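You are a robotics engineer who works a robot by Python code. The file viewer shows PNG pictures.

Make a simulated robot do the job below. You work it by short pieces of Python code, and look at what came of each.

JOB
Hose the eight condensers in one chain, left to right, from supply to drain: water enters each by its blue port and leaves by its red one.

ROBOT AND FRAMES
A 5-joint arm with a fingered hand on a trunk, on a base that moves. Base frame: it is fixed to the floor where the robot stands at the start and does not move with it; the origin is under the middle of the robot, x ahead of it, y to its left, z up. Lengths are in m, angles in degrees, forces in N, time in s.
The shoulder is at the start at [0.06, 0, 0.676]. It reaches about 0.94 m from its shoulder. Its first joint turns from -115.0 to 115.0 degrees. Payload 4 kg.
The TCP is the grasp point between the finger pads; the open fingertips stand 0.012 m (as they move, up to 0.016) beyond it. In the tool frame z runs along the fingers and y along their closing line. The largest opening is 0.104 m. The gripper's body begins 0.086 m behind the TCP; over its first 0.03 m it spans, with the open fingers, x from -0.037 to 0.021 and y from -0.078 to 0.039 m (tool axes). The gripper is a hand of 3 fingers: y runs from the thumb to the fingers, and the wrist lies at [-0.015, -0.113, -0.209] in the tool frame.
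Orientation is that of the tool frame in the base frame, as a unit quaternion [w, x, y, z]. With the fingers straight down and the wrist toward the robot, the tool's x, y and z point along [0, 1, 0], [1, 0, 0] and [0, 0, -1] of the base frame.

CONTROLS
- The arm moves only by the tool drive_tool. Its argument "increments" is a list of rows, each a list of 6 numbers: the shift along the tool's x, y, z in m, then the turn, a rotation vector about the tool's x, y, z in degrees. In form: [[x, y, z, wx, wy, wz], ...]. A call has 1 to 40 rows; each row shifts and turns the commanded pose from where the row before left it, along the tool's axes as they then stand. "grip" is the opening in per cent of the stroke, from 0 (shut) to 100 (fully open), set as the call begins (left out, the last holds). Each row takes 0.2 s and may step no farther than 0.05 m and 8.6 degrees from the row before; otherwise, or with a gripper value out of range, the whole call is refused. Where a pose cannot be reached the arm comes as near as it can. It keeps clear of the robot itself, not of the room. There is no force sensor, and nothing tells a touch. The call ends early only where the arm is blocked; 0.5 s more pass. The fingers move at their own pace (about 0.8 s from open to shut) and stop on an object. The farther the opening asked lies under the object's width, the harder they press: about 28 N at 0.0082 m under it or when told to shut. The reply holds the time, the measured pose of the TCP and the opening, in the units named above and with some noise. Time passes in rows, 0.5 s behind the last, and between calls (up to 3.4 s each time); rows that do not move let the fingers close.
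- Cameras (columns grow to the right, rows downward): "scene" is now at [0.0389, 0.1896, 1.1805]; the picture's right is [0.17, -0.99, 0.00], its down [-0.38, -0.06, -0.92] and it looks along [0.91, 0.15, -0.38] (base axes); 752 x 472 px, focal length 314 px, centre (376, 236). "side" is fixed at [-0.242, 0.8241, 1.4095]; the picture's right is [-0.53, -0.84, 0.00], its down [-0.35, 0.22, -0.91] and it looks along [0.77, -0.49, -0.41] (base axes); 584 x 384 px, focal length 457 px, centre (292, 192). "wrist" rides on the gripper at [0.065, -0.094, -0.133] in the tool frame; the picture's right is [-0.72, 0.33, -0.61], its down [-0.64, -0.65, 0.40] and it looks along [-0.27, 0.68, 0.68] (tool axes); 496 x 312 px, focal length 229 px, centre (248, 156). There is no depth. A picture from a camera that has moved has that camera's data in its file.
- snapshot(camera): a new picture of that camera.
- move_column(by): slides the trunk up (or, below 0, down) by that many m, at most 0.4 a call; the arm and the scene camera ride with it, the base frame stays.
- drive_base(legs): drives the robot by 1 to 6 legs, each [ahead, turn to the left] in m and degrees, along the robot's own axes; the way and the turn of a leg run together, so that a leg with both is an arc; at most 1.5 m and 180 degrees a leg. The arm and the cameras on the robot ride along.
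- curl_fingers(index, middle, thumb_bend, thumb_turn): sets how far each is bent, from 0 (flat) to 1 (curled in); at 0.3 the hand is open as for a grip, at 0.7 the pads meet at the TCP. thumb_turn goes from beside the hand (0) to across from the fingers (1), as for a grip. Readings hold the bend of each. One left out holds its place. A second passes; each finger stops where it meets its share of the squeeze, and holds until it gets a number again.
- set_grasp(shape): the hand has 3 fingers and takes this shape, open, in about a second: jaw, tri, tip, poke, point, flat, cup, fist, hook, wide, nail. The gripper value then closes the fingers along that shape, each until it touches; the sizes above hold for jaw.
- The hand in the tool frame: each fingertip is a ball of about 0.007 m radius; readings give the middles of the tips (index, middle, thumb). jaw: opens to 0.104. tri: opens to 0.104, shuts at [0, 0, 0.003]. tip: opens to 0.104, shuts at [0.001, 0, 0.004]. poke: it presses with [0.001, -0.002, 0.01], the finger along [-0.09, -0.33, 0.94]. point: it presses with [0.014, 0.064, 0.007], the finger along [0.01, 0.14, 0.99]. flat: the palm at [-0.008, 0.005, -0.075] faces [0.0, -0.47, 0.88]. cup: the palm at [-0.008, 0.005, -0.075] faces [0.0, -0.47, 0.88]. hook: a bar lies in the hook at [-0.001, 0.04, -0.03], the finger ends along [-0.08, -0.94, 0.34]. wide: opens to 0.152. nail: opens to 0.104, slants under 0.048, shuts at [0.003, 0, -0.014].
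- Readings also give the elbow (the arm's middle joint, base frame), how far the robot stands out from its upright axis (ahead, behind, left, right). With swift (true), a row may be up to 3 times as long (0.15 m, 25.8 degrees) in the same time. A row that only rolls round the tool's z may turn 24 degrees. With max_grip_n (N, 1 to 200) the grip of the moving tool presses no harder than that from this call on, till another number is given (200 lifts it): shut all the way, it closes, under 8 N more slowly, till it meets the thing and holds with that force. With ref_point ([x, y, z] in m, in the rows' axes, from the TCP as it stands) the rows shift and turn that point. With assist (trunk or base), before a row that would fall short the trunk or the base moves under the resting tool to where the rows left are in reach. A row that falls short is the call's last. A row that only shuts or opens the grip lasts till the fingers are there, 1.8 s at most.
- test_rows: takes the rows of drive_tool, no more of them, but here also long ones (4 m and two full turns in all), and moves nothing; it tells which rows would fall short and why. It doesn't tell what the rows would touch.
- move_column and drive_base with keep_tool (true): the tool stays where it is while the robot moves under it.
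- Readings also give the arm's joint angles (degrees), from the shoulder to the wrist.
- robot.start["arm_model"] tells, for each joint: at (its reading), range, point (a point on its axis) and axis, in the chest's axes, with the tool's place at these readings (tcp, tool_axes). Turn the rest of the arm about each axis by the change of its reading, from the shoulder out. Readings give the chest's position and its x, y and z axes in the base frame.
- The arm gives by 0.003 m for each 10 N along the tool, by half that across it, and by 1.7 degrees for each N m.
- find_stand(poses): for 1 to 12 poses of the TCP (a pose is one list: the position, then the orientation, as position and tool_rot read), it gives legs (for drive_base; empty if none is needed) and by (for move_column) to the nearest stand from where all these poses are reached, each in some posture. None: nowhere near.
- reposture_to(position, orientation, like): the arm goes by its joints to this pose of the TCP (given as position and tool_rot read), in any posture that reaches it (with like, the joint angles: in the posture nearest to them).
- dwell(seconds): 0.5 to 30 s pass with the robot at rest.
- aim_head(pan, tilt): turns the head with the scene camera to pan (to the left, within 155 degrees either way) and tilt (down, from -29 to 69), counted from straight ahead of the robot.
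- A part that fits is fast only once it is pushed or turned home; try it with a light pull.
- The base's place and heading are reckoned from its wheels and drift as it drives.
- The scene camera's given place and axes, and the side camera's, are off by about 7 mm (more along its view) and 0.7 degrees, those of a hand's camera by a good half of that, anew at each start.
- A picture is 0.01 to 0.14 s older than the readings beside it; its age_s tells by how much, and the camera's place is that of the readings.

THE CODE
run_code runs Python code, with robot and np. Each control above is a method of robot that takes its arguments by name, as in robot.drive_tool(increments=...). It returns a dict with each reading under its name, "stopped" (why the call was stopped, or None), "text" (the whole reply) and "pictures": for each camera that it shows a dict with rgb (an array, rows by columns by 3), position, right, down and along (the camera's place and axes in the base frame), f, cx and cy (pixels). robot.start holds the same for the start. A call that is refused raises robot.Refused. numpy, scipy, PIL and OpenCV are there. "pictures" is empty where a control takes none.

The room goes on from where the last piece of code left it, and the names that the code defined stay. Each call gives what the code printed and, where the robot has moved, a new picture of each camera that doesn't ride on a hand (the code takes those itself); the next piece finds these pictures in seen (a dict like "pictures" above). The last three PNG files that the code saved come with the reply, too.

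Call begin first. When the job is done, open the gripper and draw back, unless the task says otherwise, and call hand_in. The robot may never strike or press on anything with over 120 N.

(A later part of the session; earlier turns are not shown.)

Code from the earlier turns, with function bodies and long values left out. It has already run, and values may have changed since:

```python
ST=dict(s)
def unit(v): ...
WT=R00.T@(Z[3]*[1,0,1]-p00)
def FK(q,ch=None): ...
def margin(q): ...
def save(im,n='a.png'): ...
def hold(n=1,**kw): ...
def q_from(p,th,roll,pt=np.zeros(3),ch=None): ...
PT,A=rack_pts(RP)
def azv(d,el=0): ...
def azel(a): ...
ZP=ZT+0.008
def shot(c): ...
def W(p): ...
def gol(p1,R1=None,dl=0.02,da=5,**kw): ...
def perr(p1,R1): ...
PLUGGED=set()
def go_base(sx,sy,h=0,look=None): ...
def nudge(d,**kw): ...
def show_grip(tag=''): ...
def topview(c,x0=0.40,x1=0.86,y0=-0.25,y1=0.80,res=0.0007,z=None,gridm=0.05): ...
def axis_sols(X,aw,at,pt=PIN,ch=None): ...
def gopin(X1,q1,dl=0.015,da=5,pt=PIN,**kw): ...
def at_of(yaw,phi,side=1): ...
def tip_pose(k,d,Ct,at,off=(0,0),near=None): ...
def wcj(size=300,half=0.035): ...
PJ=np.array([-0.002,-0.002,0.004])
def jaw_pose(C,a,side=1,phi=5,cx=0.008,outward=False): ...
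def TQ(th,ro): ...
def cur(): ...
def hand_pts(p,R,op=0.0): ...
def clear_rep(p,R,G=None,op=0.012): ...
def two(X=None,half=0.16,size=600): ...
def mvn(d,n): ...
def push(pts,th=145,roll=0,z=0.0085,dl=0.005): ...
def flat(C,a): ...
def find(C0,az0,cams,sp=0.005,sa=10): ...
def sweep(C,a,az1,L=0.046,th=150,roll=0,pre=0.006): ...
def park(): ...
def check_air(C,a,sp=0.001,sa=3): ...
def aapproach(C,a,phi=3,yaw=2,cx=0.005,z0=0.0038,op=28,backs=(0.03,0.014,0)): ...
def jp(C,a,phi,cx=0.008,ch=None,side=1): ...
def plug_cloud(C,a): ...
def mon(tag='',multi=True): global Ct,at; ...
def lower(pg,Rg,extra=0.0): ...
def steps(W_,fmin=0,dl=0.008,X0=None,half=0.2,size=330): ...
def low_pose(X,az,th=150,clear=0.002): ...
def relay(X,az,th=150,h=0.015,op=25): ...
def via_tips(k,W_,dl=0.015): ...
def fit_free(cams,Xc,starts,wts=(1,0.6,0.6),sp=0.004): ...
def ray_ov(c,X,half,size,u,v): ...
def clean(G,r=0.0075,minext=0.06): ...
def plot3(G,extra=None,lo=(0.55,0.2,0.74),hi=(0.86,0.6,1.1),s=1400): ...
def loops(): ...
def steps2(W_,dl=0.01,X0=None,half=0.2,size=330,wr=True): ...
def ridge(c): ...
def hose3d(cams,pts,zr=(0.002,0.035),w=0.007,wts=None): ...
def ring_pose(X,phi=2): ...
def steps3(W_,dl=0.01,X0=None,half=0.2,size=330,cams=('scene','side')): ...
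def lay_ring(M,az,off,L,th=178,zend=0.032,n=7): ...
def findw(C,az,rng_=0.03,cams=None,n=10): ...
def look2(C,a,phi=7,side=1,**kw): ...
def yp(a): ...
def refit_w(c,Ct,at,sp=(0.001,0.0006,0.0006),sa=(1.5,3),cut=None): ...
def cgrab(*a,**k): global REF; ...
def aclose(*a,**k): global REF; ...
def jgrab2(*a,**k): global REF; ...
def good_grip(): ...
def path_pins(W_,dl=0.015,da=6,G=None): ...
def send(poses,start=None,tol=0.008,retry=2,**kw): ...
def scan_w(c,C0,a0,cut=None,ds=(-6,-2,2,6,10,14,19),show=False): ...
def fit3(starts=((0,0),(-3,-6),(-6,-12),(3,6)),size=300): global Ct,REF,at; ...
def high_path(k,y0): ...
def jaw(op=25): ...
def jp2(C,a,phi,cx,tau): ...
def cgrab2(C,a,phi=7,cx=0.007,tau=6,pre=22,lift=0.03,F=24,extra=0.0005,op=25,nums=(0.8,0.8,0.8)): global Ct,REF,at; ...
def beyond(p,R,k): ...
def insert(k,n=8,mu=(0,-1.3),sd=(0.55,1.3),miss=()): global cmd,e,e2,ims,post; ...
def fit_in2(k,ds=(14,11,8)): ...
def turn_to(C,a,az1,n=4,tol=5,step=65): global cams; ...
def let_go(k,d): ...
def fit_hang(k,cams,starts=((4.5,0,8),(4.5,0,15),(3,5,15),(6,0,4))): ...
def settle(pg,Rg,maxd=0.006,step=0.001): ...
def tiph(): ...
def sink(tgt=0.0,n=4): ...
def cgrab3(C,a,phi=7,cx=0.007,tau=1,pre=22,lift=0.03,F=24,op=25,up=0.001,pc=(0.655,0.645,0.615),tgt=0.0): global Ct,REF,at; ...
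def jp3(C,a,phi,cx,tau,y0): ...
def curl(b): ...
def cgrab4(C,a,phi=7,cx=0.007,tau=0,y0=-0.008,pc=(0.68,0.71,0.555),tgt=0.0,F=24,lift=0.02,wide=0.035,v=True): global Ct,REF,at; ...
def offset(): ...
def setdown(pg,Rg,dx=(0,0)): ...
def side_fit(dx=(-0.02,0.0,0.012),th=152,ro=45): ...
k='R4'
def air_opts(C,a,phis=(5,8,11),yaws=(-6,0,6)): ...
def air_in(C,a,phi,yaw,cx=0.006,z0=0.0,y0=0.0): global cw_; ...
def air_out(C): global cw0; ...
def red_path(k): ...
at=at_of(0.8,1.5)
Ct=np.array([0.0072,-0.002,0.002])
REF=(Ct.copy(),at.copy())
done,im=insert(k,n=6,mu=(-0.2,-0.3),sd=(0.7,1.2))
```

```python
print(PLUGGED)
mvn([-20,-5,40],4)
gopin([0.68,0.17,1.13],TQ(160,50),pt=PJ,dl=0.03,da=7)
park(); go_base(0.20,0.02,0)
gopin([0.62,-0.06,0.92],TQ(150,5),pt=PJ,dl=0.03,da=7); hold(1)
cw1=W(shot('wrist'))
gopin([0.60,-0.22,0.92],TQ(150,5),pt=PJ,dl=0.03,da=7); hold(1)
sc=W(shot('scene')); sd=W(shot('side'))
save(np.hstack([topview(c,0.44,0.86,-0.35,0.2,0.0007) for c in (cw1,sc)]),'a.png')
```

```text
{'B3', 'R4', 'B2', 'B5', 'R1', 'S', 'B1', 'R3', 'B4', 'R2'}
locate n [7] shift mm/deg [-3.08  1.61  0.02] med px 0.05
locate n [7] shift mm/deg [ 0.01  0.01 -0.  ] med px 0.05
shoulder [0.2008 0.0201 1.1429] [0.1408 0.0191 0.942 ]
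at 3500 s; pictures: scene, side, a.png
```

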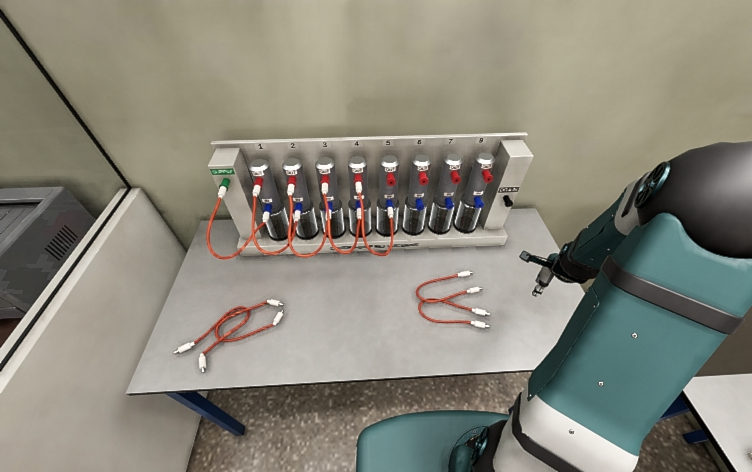

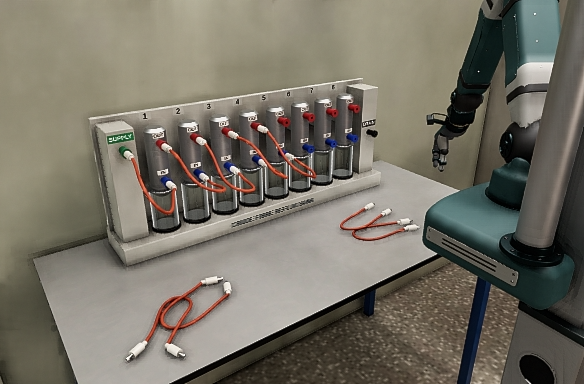

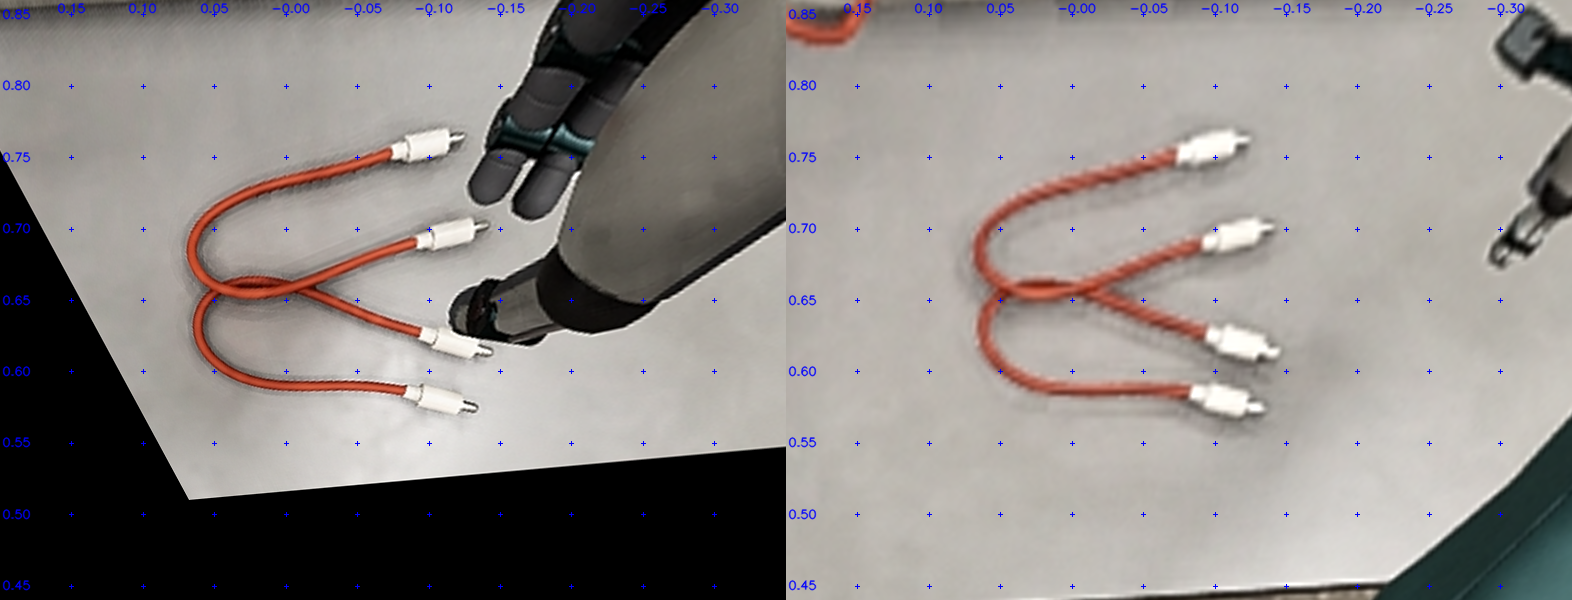

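```python
k='B6'
def jgrab3(C,a,side=-1,phi=0,cx=0.0025,op=34,F=12,lift=0.02):
    global Ct,at,REF
    REF=None
    d,pg,Rg,qg=jaw_pose(C,a,side,phi,cx); print('yaw off %.0f'%d,qg.round(0),clear_rep(pg,Rg,loops())); hold(1,grip=op,max_grip_n=F)
    gopin(pg+Rg@PJ+[0,0,0.025],qg,pt=PJ,dl=0.02,da=7); i0=wcj(); lower(pg,Rg,0.0); i1=wcj()
    hold(1,grip=0); hold(1); show_grip('jaw'); gol(pg+[0,0,lift],Rg,dl=0.007); show_grip('up')
    T=np.array(ST['fingertips']); Ct=np.array([side*cx,(T[0,1]+T[2,1])/2,0.004]); at=at_of(0,phi,side); return pg,Rg,[i0,i1,wcj()]
gopin([0.68,-0.16,0.83],TQ(140,3),pt=PJ,dl=0.03,da=7); hold(1)
cams=[W(shot('wrist')),W(shot('side')),W(shot('scene'))]
C,a=find((0.697,-0.115),-75,cams); C,a=flat(C,a)
pg,Rg,ims=jgrab3(C,a)
print(at_of(0,0,-1)); save(np.hstack(ims+[two(C,0.12,300)]))
```

```text
plug [ 0.6948 -0.1133  0.7591] [-74.4  -2.8] [66.5, 42.8, 48.4]
yaw off -32 [ 17.  54. 116. -27.   0.] table -0 rack 127 hose 164
down [-0.3  0.4  0.2] tips [7.6 7.5 9.3]
jaw gap 0.0176 [[6.5, 7.0, 3.8], [-11.3, 19.4, 2.8], [0.2, -20.1, 3.1]] [0.7, 0.61, 0.61, 1.0]
up gap 0.0111 [[6.5, 4.0, 3.2], [-11.3, 15.0, 3.6], [-0.5, -13.1, 2.2]] [0.71, 0.64, 0.65, 1.0]
[-1.  0.  0.]
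at 3509 s; pictures: scene, side, a.png
```

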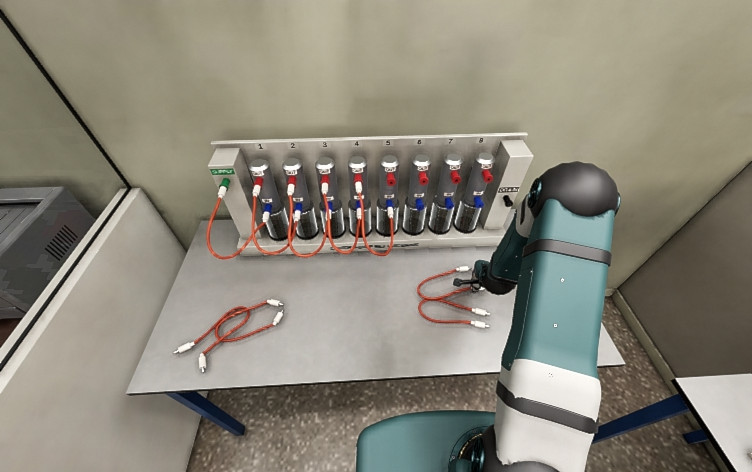

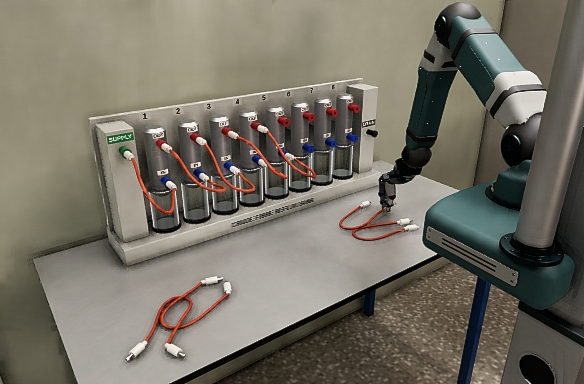

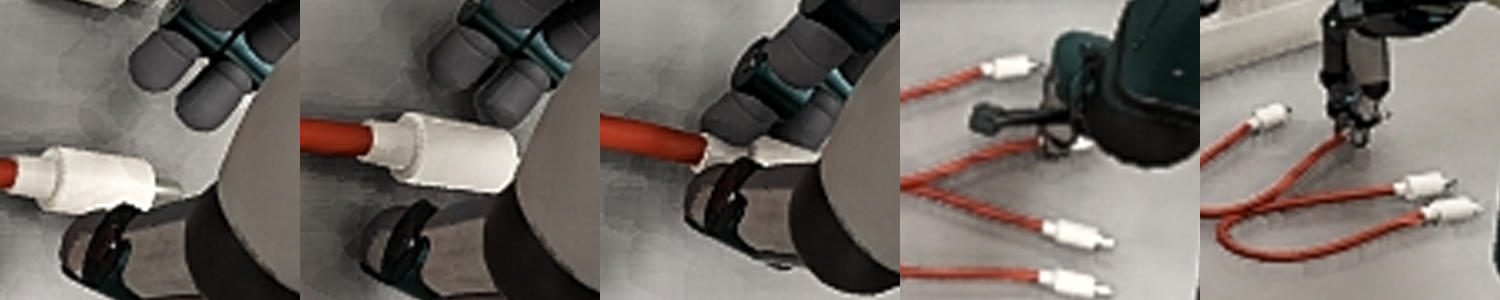

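```python
at=unit([-np.cos(np.radians(18)),np.sin(np.radians(18)),0]); Ct=np.array([-0.011,0.001,0.004])
for X in ((0.62,0.06),(0.66,0.04)):
  for az in (75,85,95):
    for o in axis_sols(np.array([*X,ZP+0.012]),azv(az),at,Ct):
        if o[3]>-5: print(X,az,o[2].round(0),round(o[2][1:4].sum()),round(o[3]),clear_rep(o[0],o[1],loops(),0.003),'wrist',(o[0]+o[1]@WT).round(3))
```

```text
(0.62, 0.06) 75 [  -8.   51.  135.  -34. -144.] 153 12 table -5 rack 235 hose 145 wrist [0.483 0.064 0.97 ]
(0.62, 0.06) 85 [  -7.   73.  135.  -85. -158.] 123 12 table -28 rack 236 hose 200 wrist [0.401 0.047 0.873]
(0.66, 0.04) 75 [  -4.   54.  131.  -37. -148.] 148 16 table -9 rack 197 hose 136 wrist [0.506 0.049 0.957]
at 3509 s; pictures: none, as the robot has not moved
```

```python
for th in (185,195,205):
    for ro in (-145,-155,-165):
        q,x=q_from(np.array([0.62,0.06,ZP+0.008]),th,ro,Ct); p,R=FK(q); print(th,ro,q.round(0),round(min(margin(q),-x*300)),azel(R@at),clear_rep(p,R,loops(),0.003),(p+R@WT).round(3))
```

```text
185 -145 [  -8.   49.  115.   21. -145.] 27 [ 79.3 -12.4] table 2 rack 203 hose 52 [0.609 0.083 1.007]
185 -155 [  -7.   49.  116.   20. -155.] 17 [ 88.6 -11.6] table 3 rack 207 hose 58 [0.607 0.078 1.008]
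185 -165 [  -6.   48.  117.   20. -165.] 7 [ 97.8 -10.7] table 3 rack 209 hose 64 [0.605 0.072 1.008]
195 -145 [  -8.   52.  106.   36. -145.] 27 [ 81.7 -15.6] table 4 rack 162 hose 29 [0.651 0.089 1.005]
195 -155 [  -7.   52.  107.   36. -155.] 17 [ 90.8 -13. ] table 4 rack 165 hose 35 [0.648 0.083 1.006]
195 -165 [  -6.   51.  108.   36. -165.] 7 [ 99.7 -10.5] table 4 rack 167 hose 42 [0.647 0.077 1.006]
205 -145 [  -8.   57.   97.   51. -145.] 27 [ 84.6 -18.3] table 6 rack 121 hose 11 [0.691 0.096 0.995]
205 -155 [  -7.   56.   97.   51. -155.] 17 [ 93.2 -14.1] table 6 rack 124 hose 18 [0.689 0.089 0.997]
205 -165 [  -6.   56.   98.   51. -165.] 7 [101.5  -9.9] table 6 rack 126 hose 25 [0.687 0.082 0.998]
at 3509 s; pictures: none, as the robot has not moved
```

```python
W_=[((0.675,-0.08,0.85),155,0),((0.64,-0.02,0.93),175,-25),((0.61,0.02,0.97),180,-90),((0.59,0.08,0.95),180,-150)]
path_pins(W_,G=loops())
save(steps2(W_,dl=0.012,X0=(0.62,0.0,0.86),half=0.25,size=400,wr=False))
```

```text
clear 82
[ 0.675 -0.08   0.85 ] gap 0.0073 [[3.0, 4.0], [14.0, 4.0], [-13.0, 3.0]]
[ 0.64 -0.02  0.93] gap 0.0073 [[3.0, 4.0], [14.0, 4.0], [-13.0, 2.0]]
[0.61 0.02 0.97] gap 0.0073 [[3.0, 4.0], [13.0, 3.0], [-13.0, 2.0]]
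[0.59 0.08 0.95] gap 0.0073 [[3.0, 4.0], [15.0, 4.0], [-13.0, 2.0]]
at 3521 s; pictures: scene, side, a.png
```

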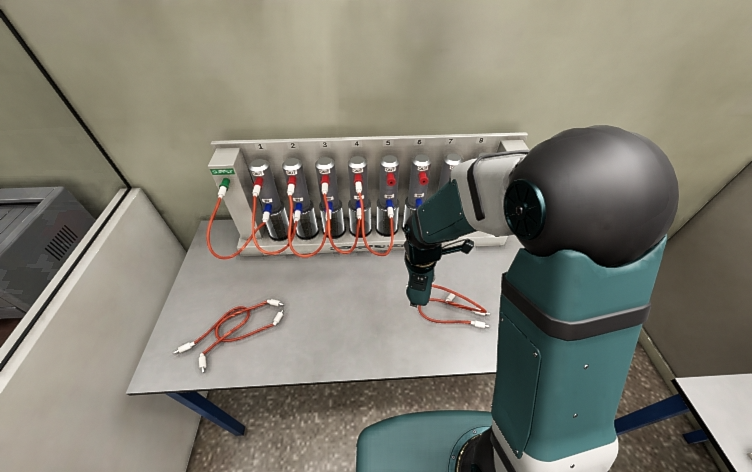

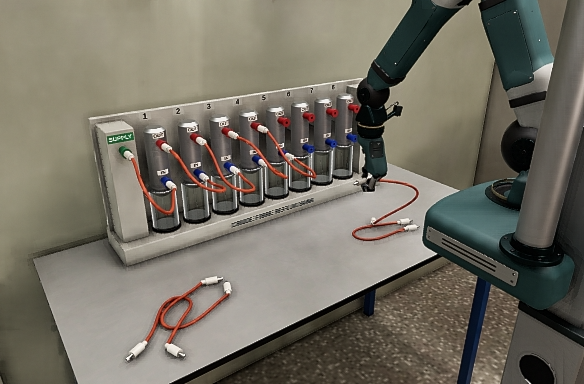

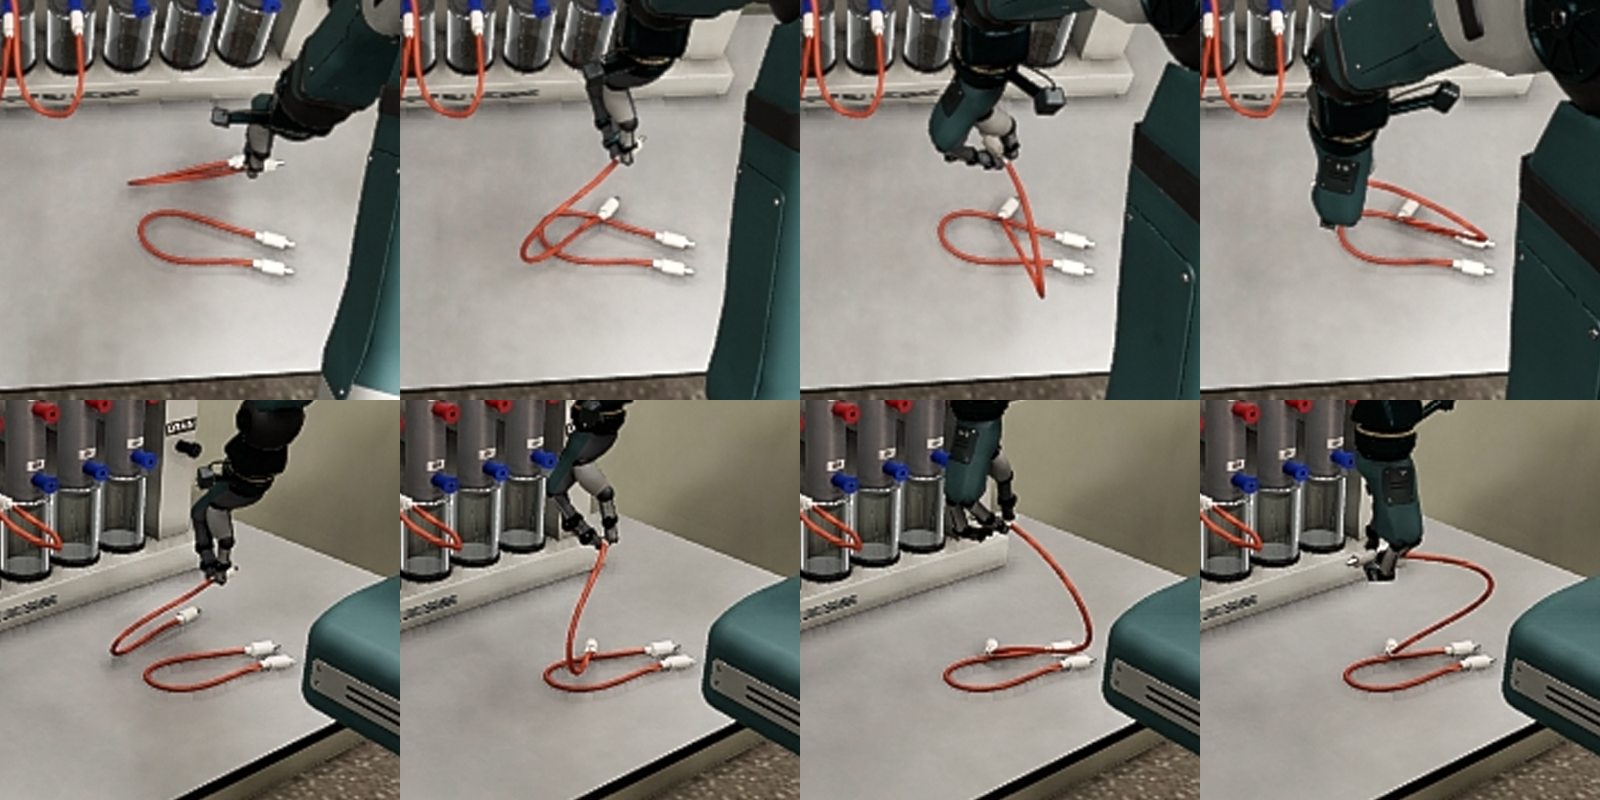

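```python
W_=[((0.575,0.13,1.02),178,-150),((0.555,0.21,1.0),176,-152),((0.575,0.22,0.88),176,-152),((0.595,0.22,0.81),178,-152),((0.60,0.225,0.775),180,-152)]
path_pins(W_,G=loops())
save(steps2(W_,dl=0.012,X0=(0.60,0.12,0.86),half=0.25,size=360,wr=False))
```

```text
clear 47
[0.575 0.13  1.02 ] gap 0.0073 [[3.0, 4.0], [12.0, 4.0], [-13.0, 2.0]]
[0.555 0.21  1.   ] gap 0.007 [[3.0, 4.0], [12.0, 4.0], [-13.0, 2.0]]
[0.575 0.22  0.88 ] gap 0.007 [[3.0, 4.0], [12.0, 4.0], [-13.0, 2.0]]
[0.595 0.22  0.81 ] gap 0.007 [[3.0, 4.0], [14.0, 5.0], [-13.0, 2.0]]
[0.6   0.225 0.775] gap 0.007 [[3.0, 4.0], [14.0, 5.0], [-13.0, 2.0]]
at 3532 s; pictures: scene, side, a.png
```

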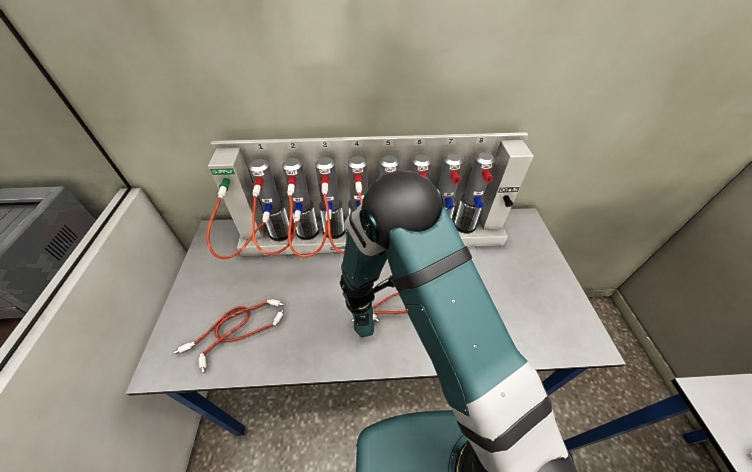

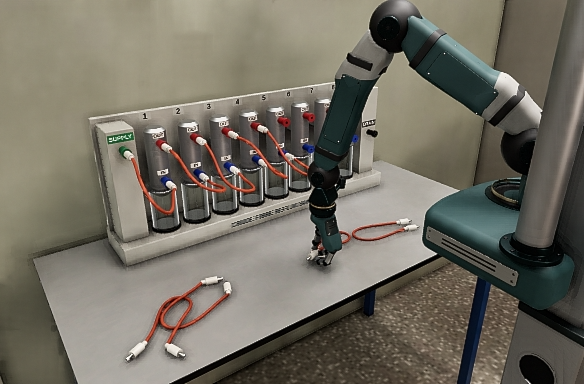

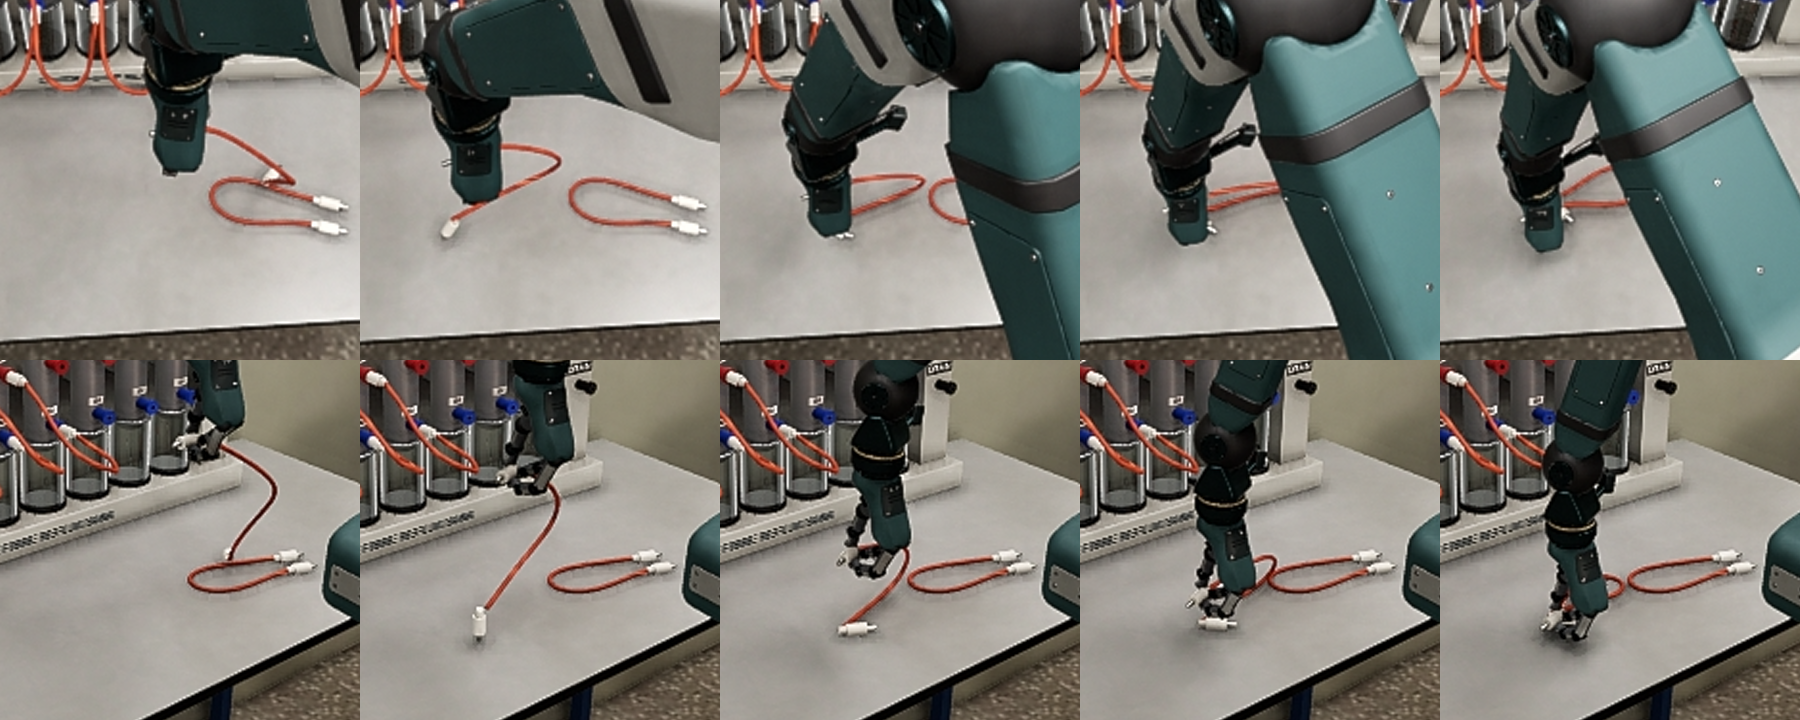

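```python
W_=[((0.635,0.215,0.775),172,-150),((0.635,0.215,0.766),172,-150)]
P=path_pins(W_,G=loops()); print(clear_rep(*P[-1],loops(),0.003)); send(P)
hold(2,grip=32); hold(1); show_grip()
p,R=cur(); X=p+R@PJ
send(path_pins([(X+[0,0,0.03],172,-150),(X+[-0.05,-0.02,0.08],172,-150)],G=loops()))
gopin([0.57,0.12,0.90],TQ(170,-60),pt=PJ,dl=0.03,da=8); gopin([0.60,0.10,0.86],TQ(142,5),pt=PJ,dl=0.03,da=8); hold(1)
cams=[W(shot('wrist')),W(shot('side')),W(shot('scene'))]
save(np.hstack([topview(c,0.48,0.78,-0.02,0.32,0.0006) for c in cams]))
```

```text
clear 43
table -2 rack 202 hose 43
 gap 0.0315 [[5.2, 23.6, 3.9], [-10.6, 20.9, 3.5], [0.0, -25.5, 3.3]] [0.58, 0.59, 0.57, 1.0]
clear 42
Traceback (most recent call last):
  File "code414", line 5, in <module>
    send(path_pins([(X+[0,0,0.03],172,-150),(X+[-0.05,-0.02,0.08],172,-150)],G=loops()))
    ~~~~^^^^^^^^^^^^^^^^^^^^^^^^^^^^^^^^^^^^^^^^^^^^^^^^^^^^^^^^^^^^^^^^^^^^^^^^^^^^^^^^
  File "code300", line 18, in send
    if err>tol: raise RuntimeError('missed by %.4f: %s'%(err,[l for l in r['text'].split('\n') if 'reach' in l or 'block' in l]))
                ^^^^^^^^^^^^^^^^^^^^^^^^^^^^^^^^^^^^^^^^^^^^^^^^^^^^^^^^^^^^^^^^^^^^^^^^^^^^^^^^^^^^^^^^^^^^^^^^^^^^^^^^^^^^^^^^^
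RuntimeError: missed by 0.0098: []
at 3538 s; pictures: scene, side
```

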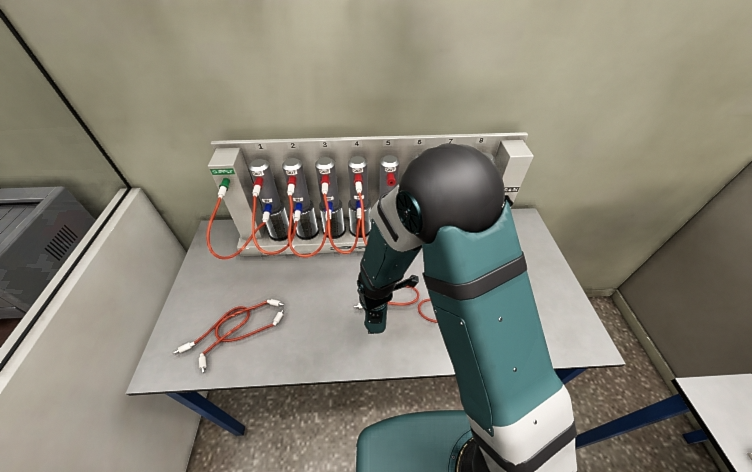

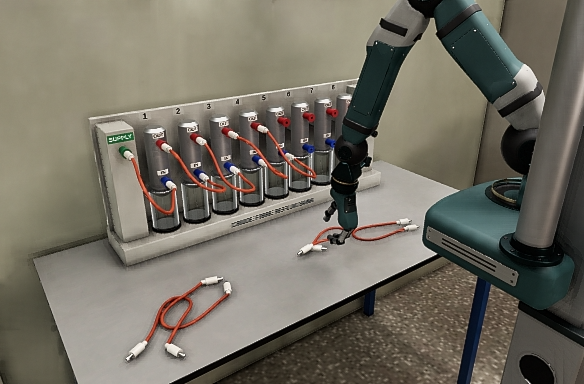

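```python
gopin([0.57,0.12,0.90],TQ(170,-60),pt=PJ,dl=0.03,da=8); gopin([0.60,0.10,0.86],TQ(142,5),pt=PJ,dl=0.03,da=8); hold(1)
cams=[W(shot('wrist')),W(shot('side')),W(shot('scene'))]
save(np.hstack([topview(c,0.48,0.78,-0.02,0.32,0.0006) for c in cams]))
```

```text
at 3544 s; pictures: scene, side, a.png
```

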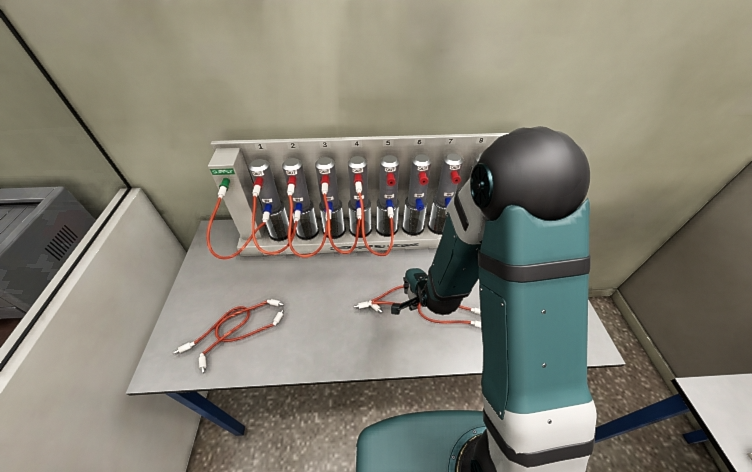

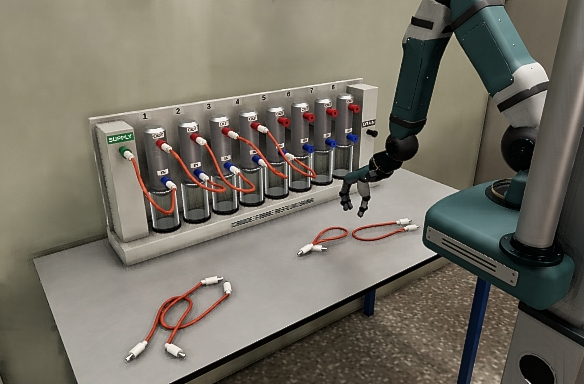

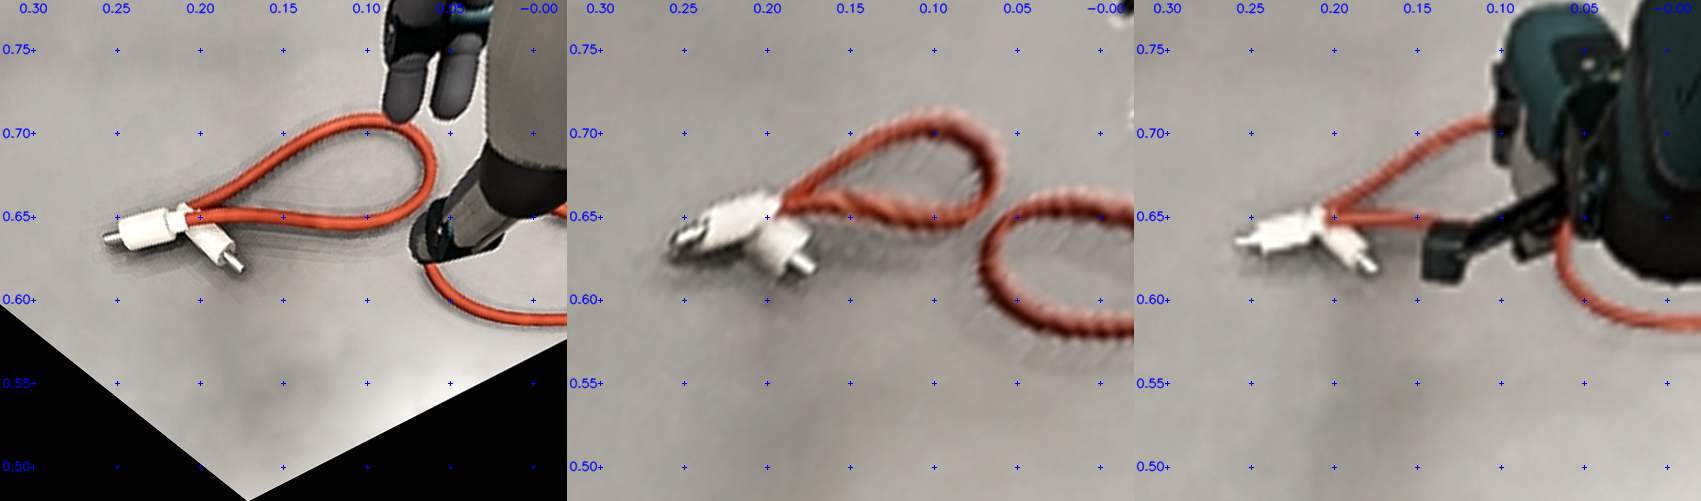

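```python
push([(0.666,0.232),(0.625,0.232),(0.585,0.222)],th=138,z=0.0078)
gopin([0.60,0.14,0.84],TQ(140,5),pt=PJ,dl=0.03,da=8); hold(1)
cams=[W(shot('wrist')),W(shot('side')),W(shot('scene'))]
save(np.hstack([topview(c,0.48,0.78,-0.02,0.32,0.0006) for c in cams]))
```

```text
at 3561 s; pictures: scene, side, a.png
```

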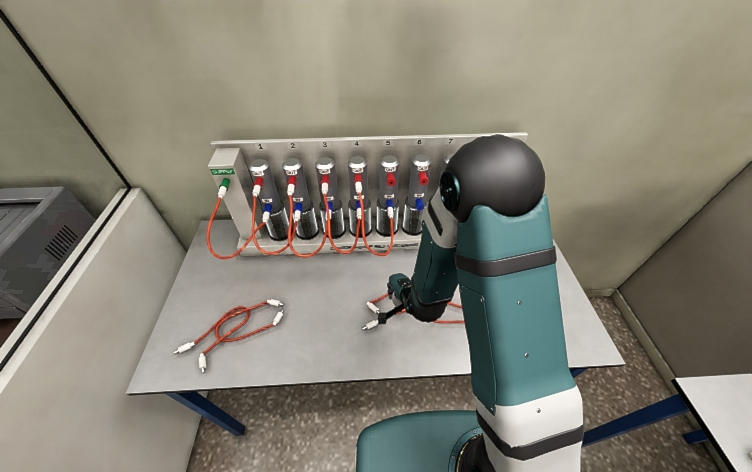

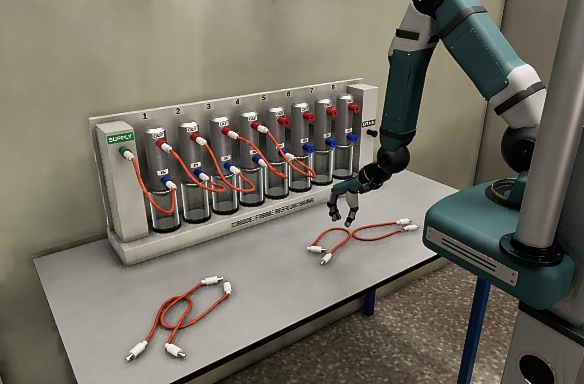

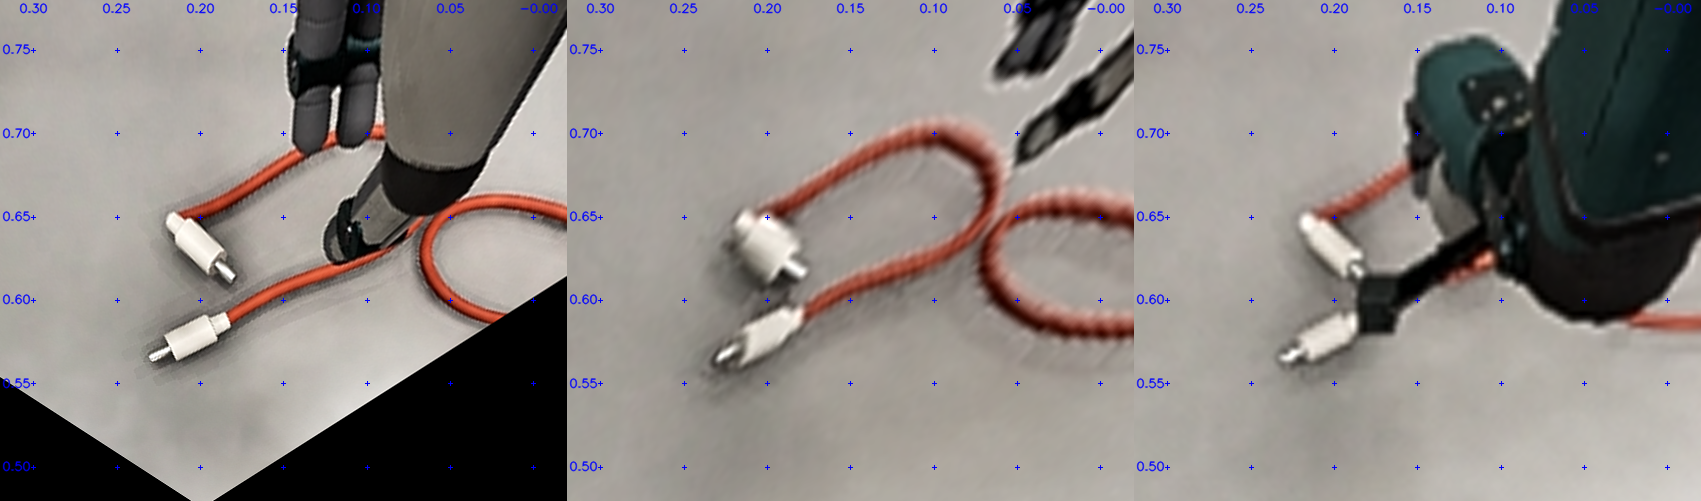

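```python
C,a=find((0.632,0.20),-135,cams); C,a=flat(C,a)
az=azel(a)[0]; C,a=sweep(C,a,az-65)
cams=[W(shot('wrist')),W(shot('side')),W(shot('scene'))]; C,a,s=findw(C,azel(a)[0],0.012,cams=cams)
C,a=turn_to(C,a,100,n=3,tol=10)
C,a,im2,s,cw=look2(C,a,7)
save(np.hstack([im2,two(C,0.12,400)]))
```

```text
plug [0.6315 0.2001 0.7592] [-135.8    4.3] [71.0, 59.2, 60.6]
found [0.6272 0.2245 0.7585] az 160.8 [71.0, 43.5, 44.7]
found [0.6472 0.2404 0.7585] az 107.0 [42.7, 54.5, 51.7]
poor
look [0.6477 0.2406 0.7585] az 105.9 [65.7] yaw off -2.0
at 3590 s; pictures: scene, side, a.png
```

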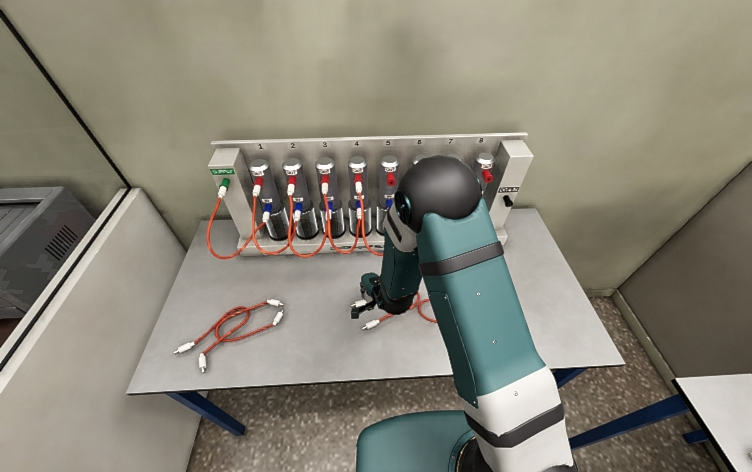

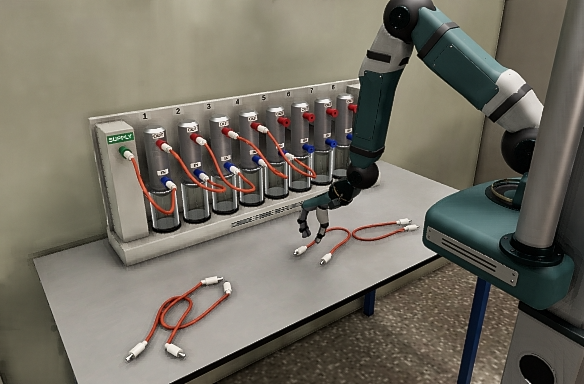

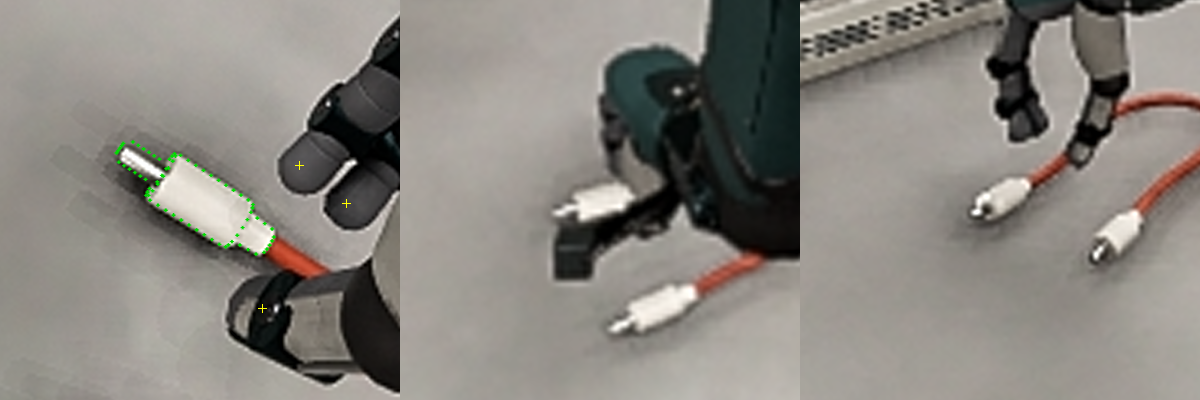

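```python
def squeeze(Fs=(6,12,18,24),n=0.8):
    for F in Fs:
        hold(1,max_grip_n=F); curl((n,n,n))
        if ST['finger_gap']<0.004: break
    show_grip('F%d'%F)
def cgrab5(C,a,phi=6,cx=0.0065,tau=2,y0=0.0,pc=(0.63,0.645,0.635),tgt=-0.1,lift=0.02,wide=0.035):
    global Ct,at,REF
    REF=None
    d,pg,Rg,qg=jp3(C,a,phi,cx,tau,y0); print('yaw off %.0f'%d,qg.round(0),clear_rep(pg,Rg,loops()))
    wide=wide+max(0,abs(d)-10)*0.002
    hold(1,max_grip_n=6); b0=np.array(pc)-wide; b0[1]=b0[0]; curl(b0)
    gol(pg+[0,0,0.022],Rg); gol(pg+[0,0,0.008],Rg,dl=0.008)
    for z in (0.003,0.0014):
        e=perr(pg,Rg)[0]/1000; nudge([-e[0]*0.9,-e[1]*0.9,-e[2]+z])
    curl(pc); sink(tgt); ims=[wcj()]
    squeeze()
    if lift and ST['finger_gap']>0.003: gol(pg+[0,0,lift],Rg,dl=0.008); hold(1); show_grip('up')
    T=np.array(ST['fingertips']); Ct=np.array([cx+0.001,(T[0,1]+T[2,1])/2,0.0035]); at=at_of(-2,phi,1)
    if ST['finger_gap']>0.003: ims.append(fit3(starts=((0,0),(-4,-6),(3,3)))); print('offset %.1f'%offset())
    return pg,Rg,ims
pg,Rg,ims=cgrab5(C,a)
save(np.hstack(ims))
```

```text
yaw off -0 [-22.  54. 120. -33.   9.] table -1 rack 148 hose 54
sunk [ 2.5 -0.2 -0.2] 1
F24 gap 0.0103 [[6.8, 11.4, 4.1], [-13.1, 5.9, -0.1], [2.6, -13.5, 4.9]] [0.67, 0.71, 0.67, 1.0]
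up gap 0.0104 [[6.8, 11.4, 4.1], [-13.1, 5.9, -0.1], [2.9, -14.4, 4.1]] [0.67, 0.71, 0.67, 1.0]
in hand [ 8.8 -1.7  4.3] yaw 7.5 phi 9.0 beta 11.6 [45.1, 40.0, 38.9] gap 0.0104 [74, 70, 73]
offset -0.4
at 3602 s; pictures: scene, side, a.png
```

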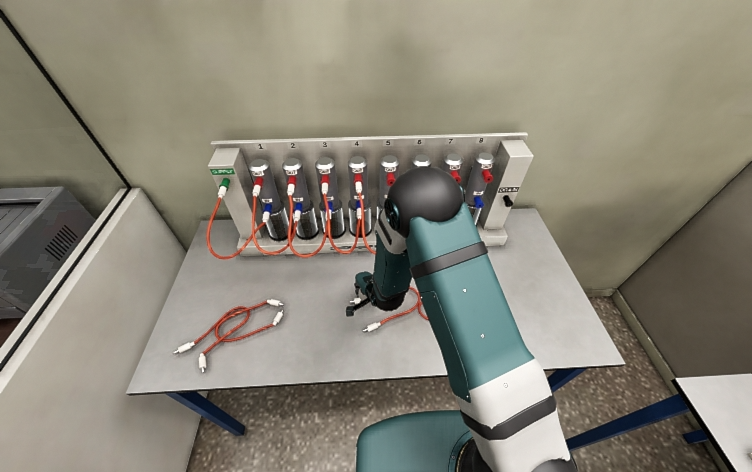

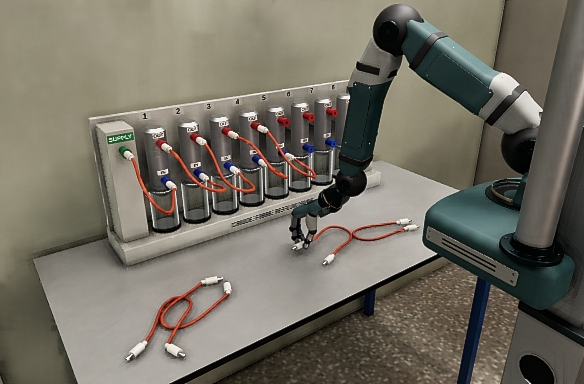

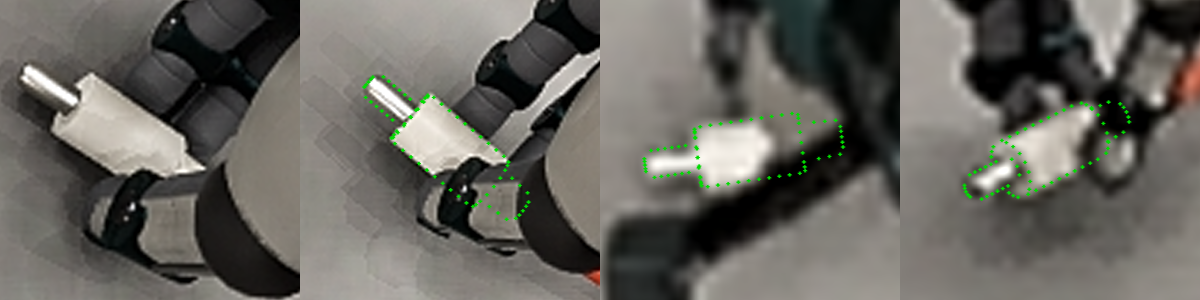

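```python
W_=[((0.61,0.20,0.83),138,20),((0.585,0.17,0.93),142,45),((0.59,0.15,1.05),140,60),((0.69,0.065,1.09),125,70),((0.77,0.055,1.06),115,72)]
P=path_pins(W_,G=loops())
im=steps2(W_,dl=0.012,X0=(0.68,0.10,0.90),half=0.24,size=360,wr=False)
im1=fit3(size=330)
save(im,'a.png'); save(im1,'b.png')
```

```text
clear 22
[0.61 0.2  0.83] gap 0.0104 [[11.0, 4.0], [6.0, -0.0], [-14.0, 4.0]]
[0.585 0.17  0.93 ] gap 0.0104 [[11.0, 4.0], [5.0, -0.0], [-14.0, 4.0]]
[0.59 0.15 1.05] gap 0.0104 [[11.0, 4.0], [5.0, -0.0], [-14.0, 4.0]]
[0.69  0.065 1.09 ] gap 0.0104 [[11.0, 4.0], [5.0, -1.0], [-14.0, 4.0]]
[0.77  0.055 1.06 ] gap 0.0104 [[11.0, 4.0], [5.0, -1.0], [-14.0, 4.0]]
in hand [ 9.6 -2.2  3.4] yaw 9.7 phi 7.6 beta 11.8 [57.1, 48.0, 59.8] gap 0.0104 [96, 96, 93, 96]
at 3616 s; pictures: scene, side, a.png, b.png
```

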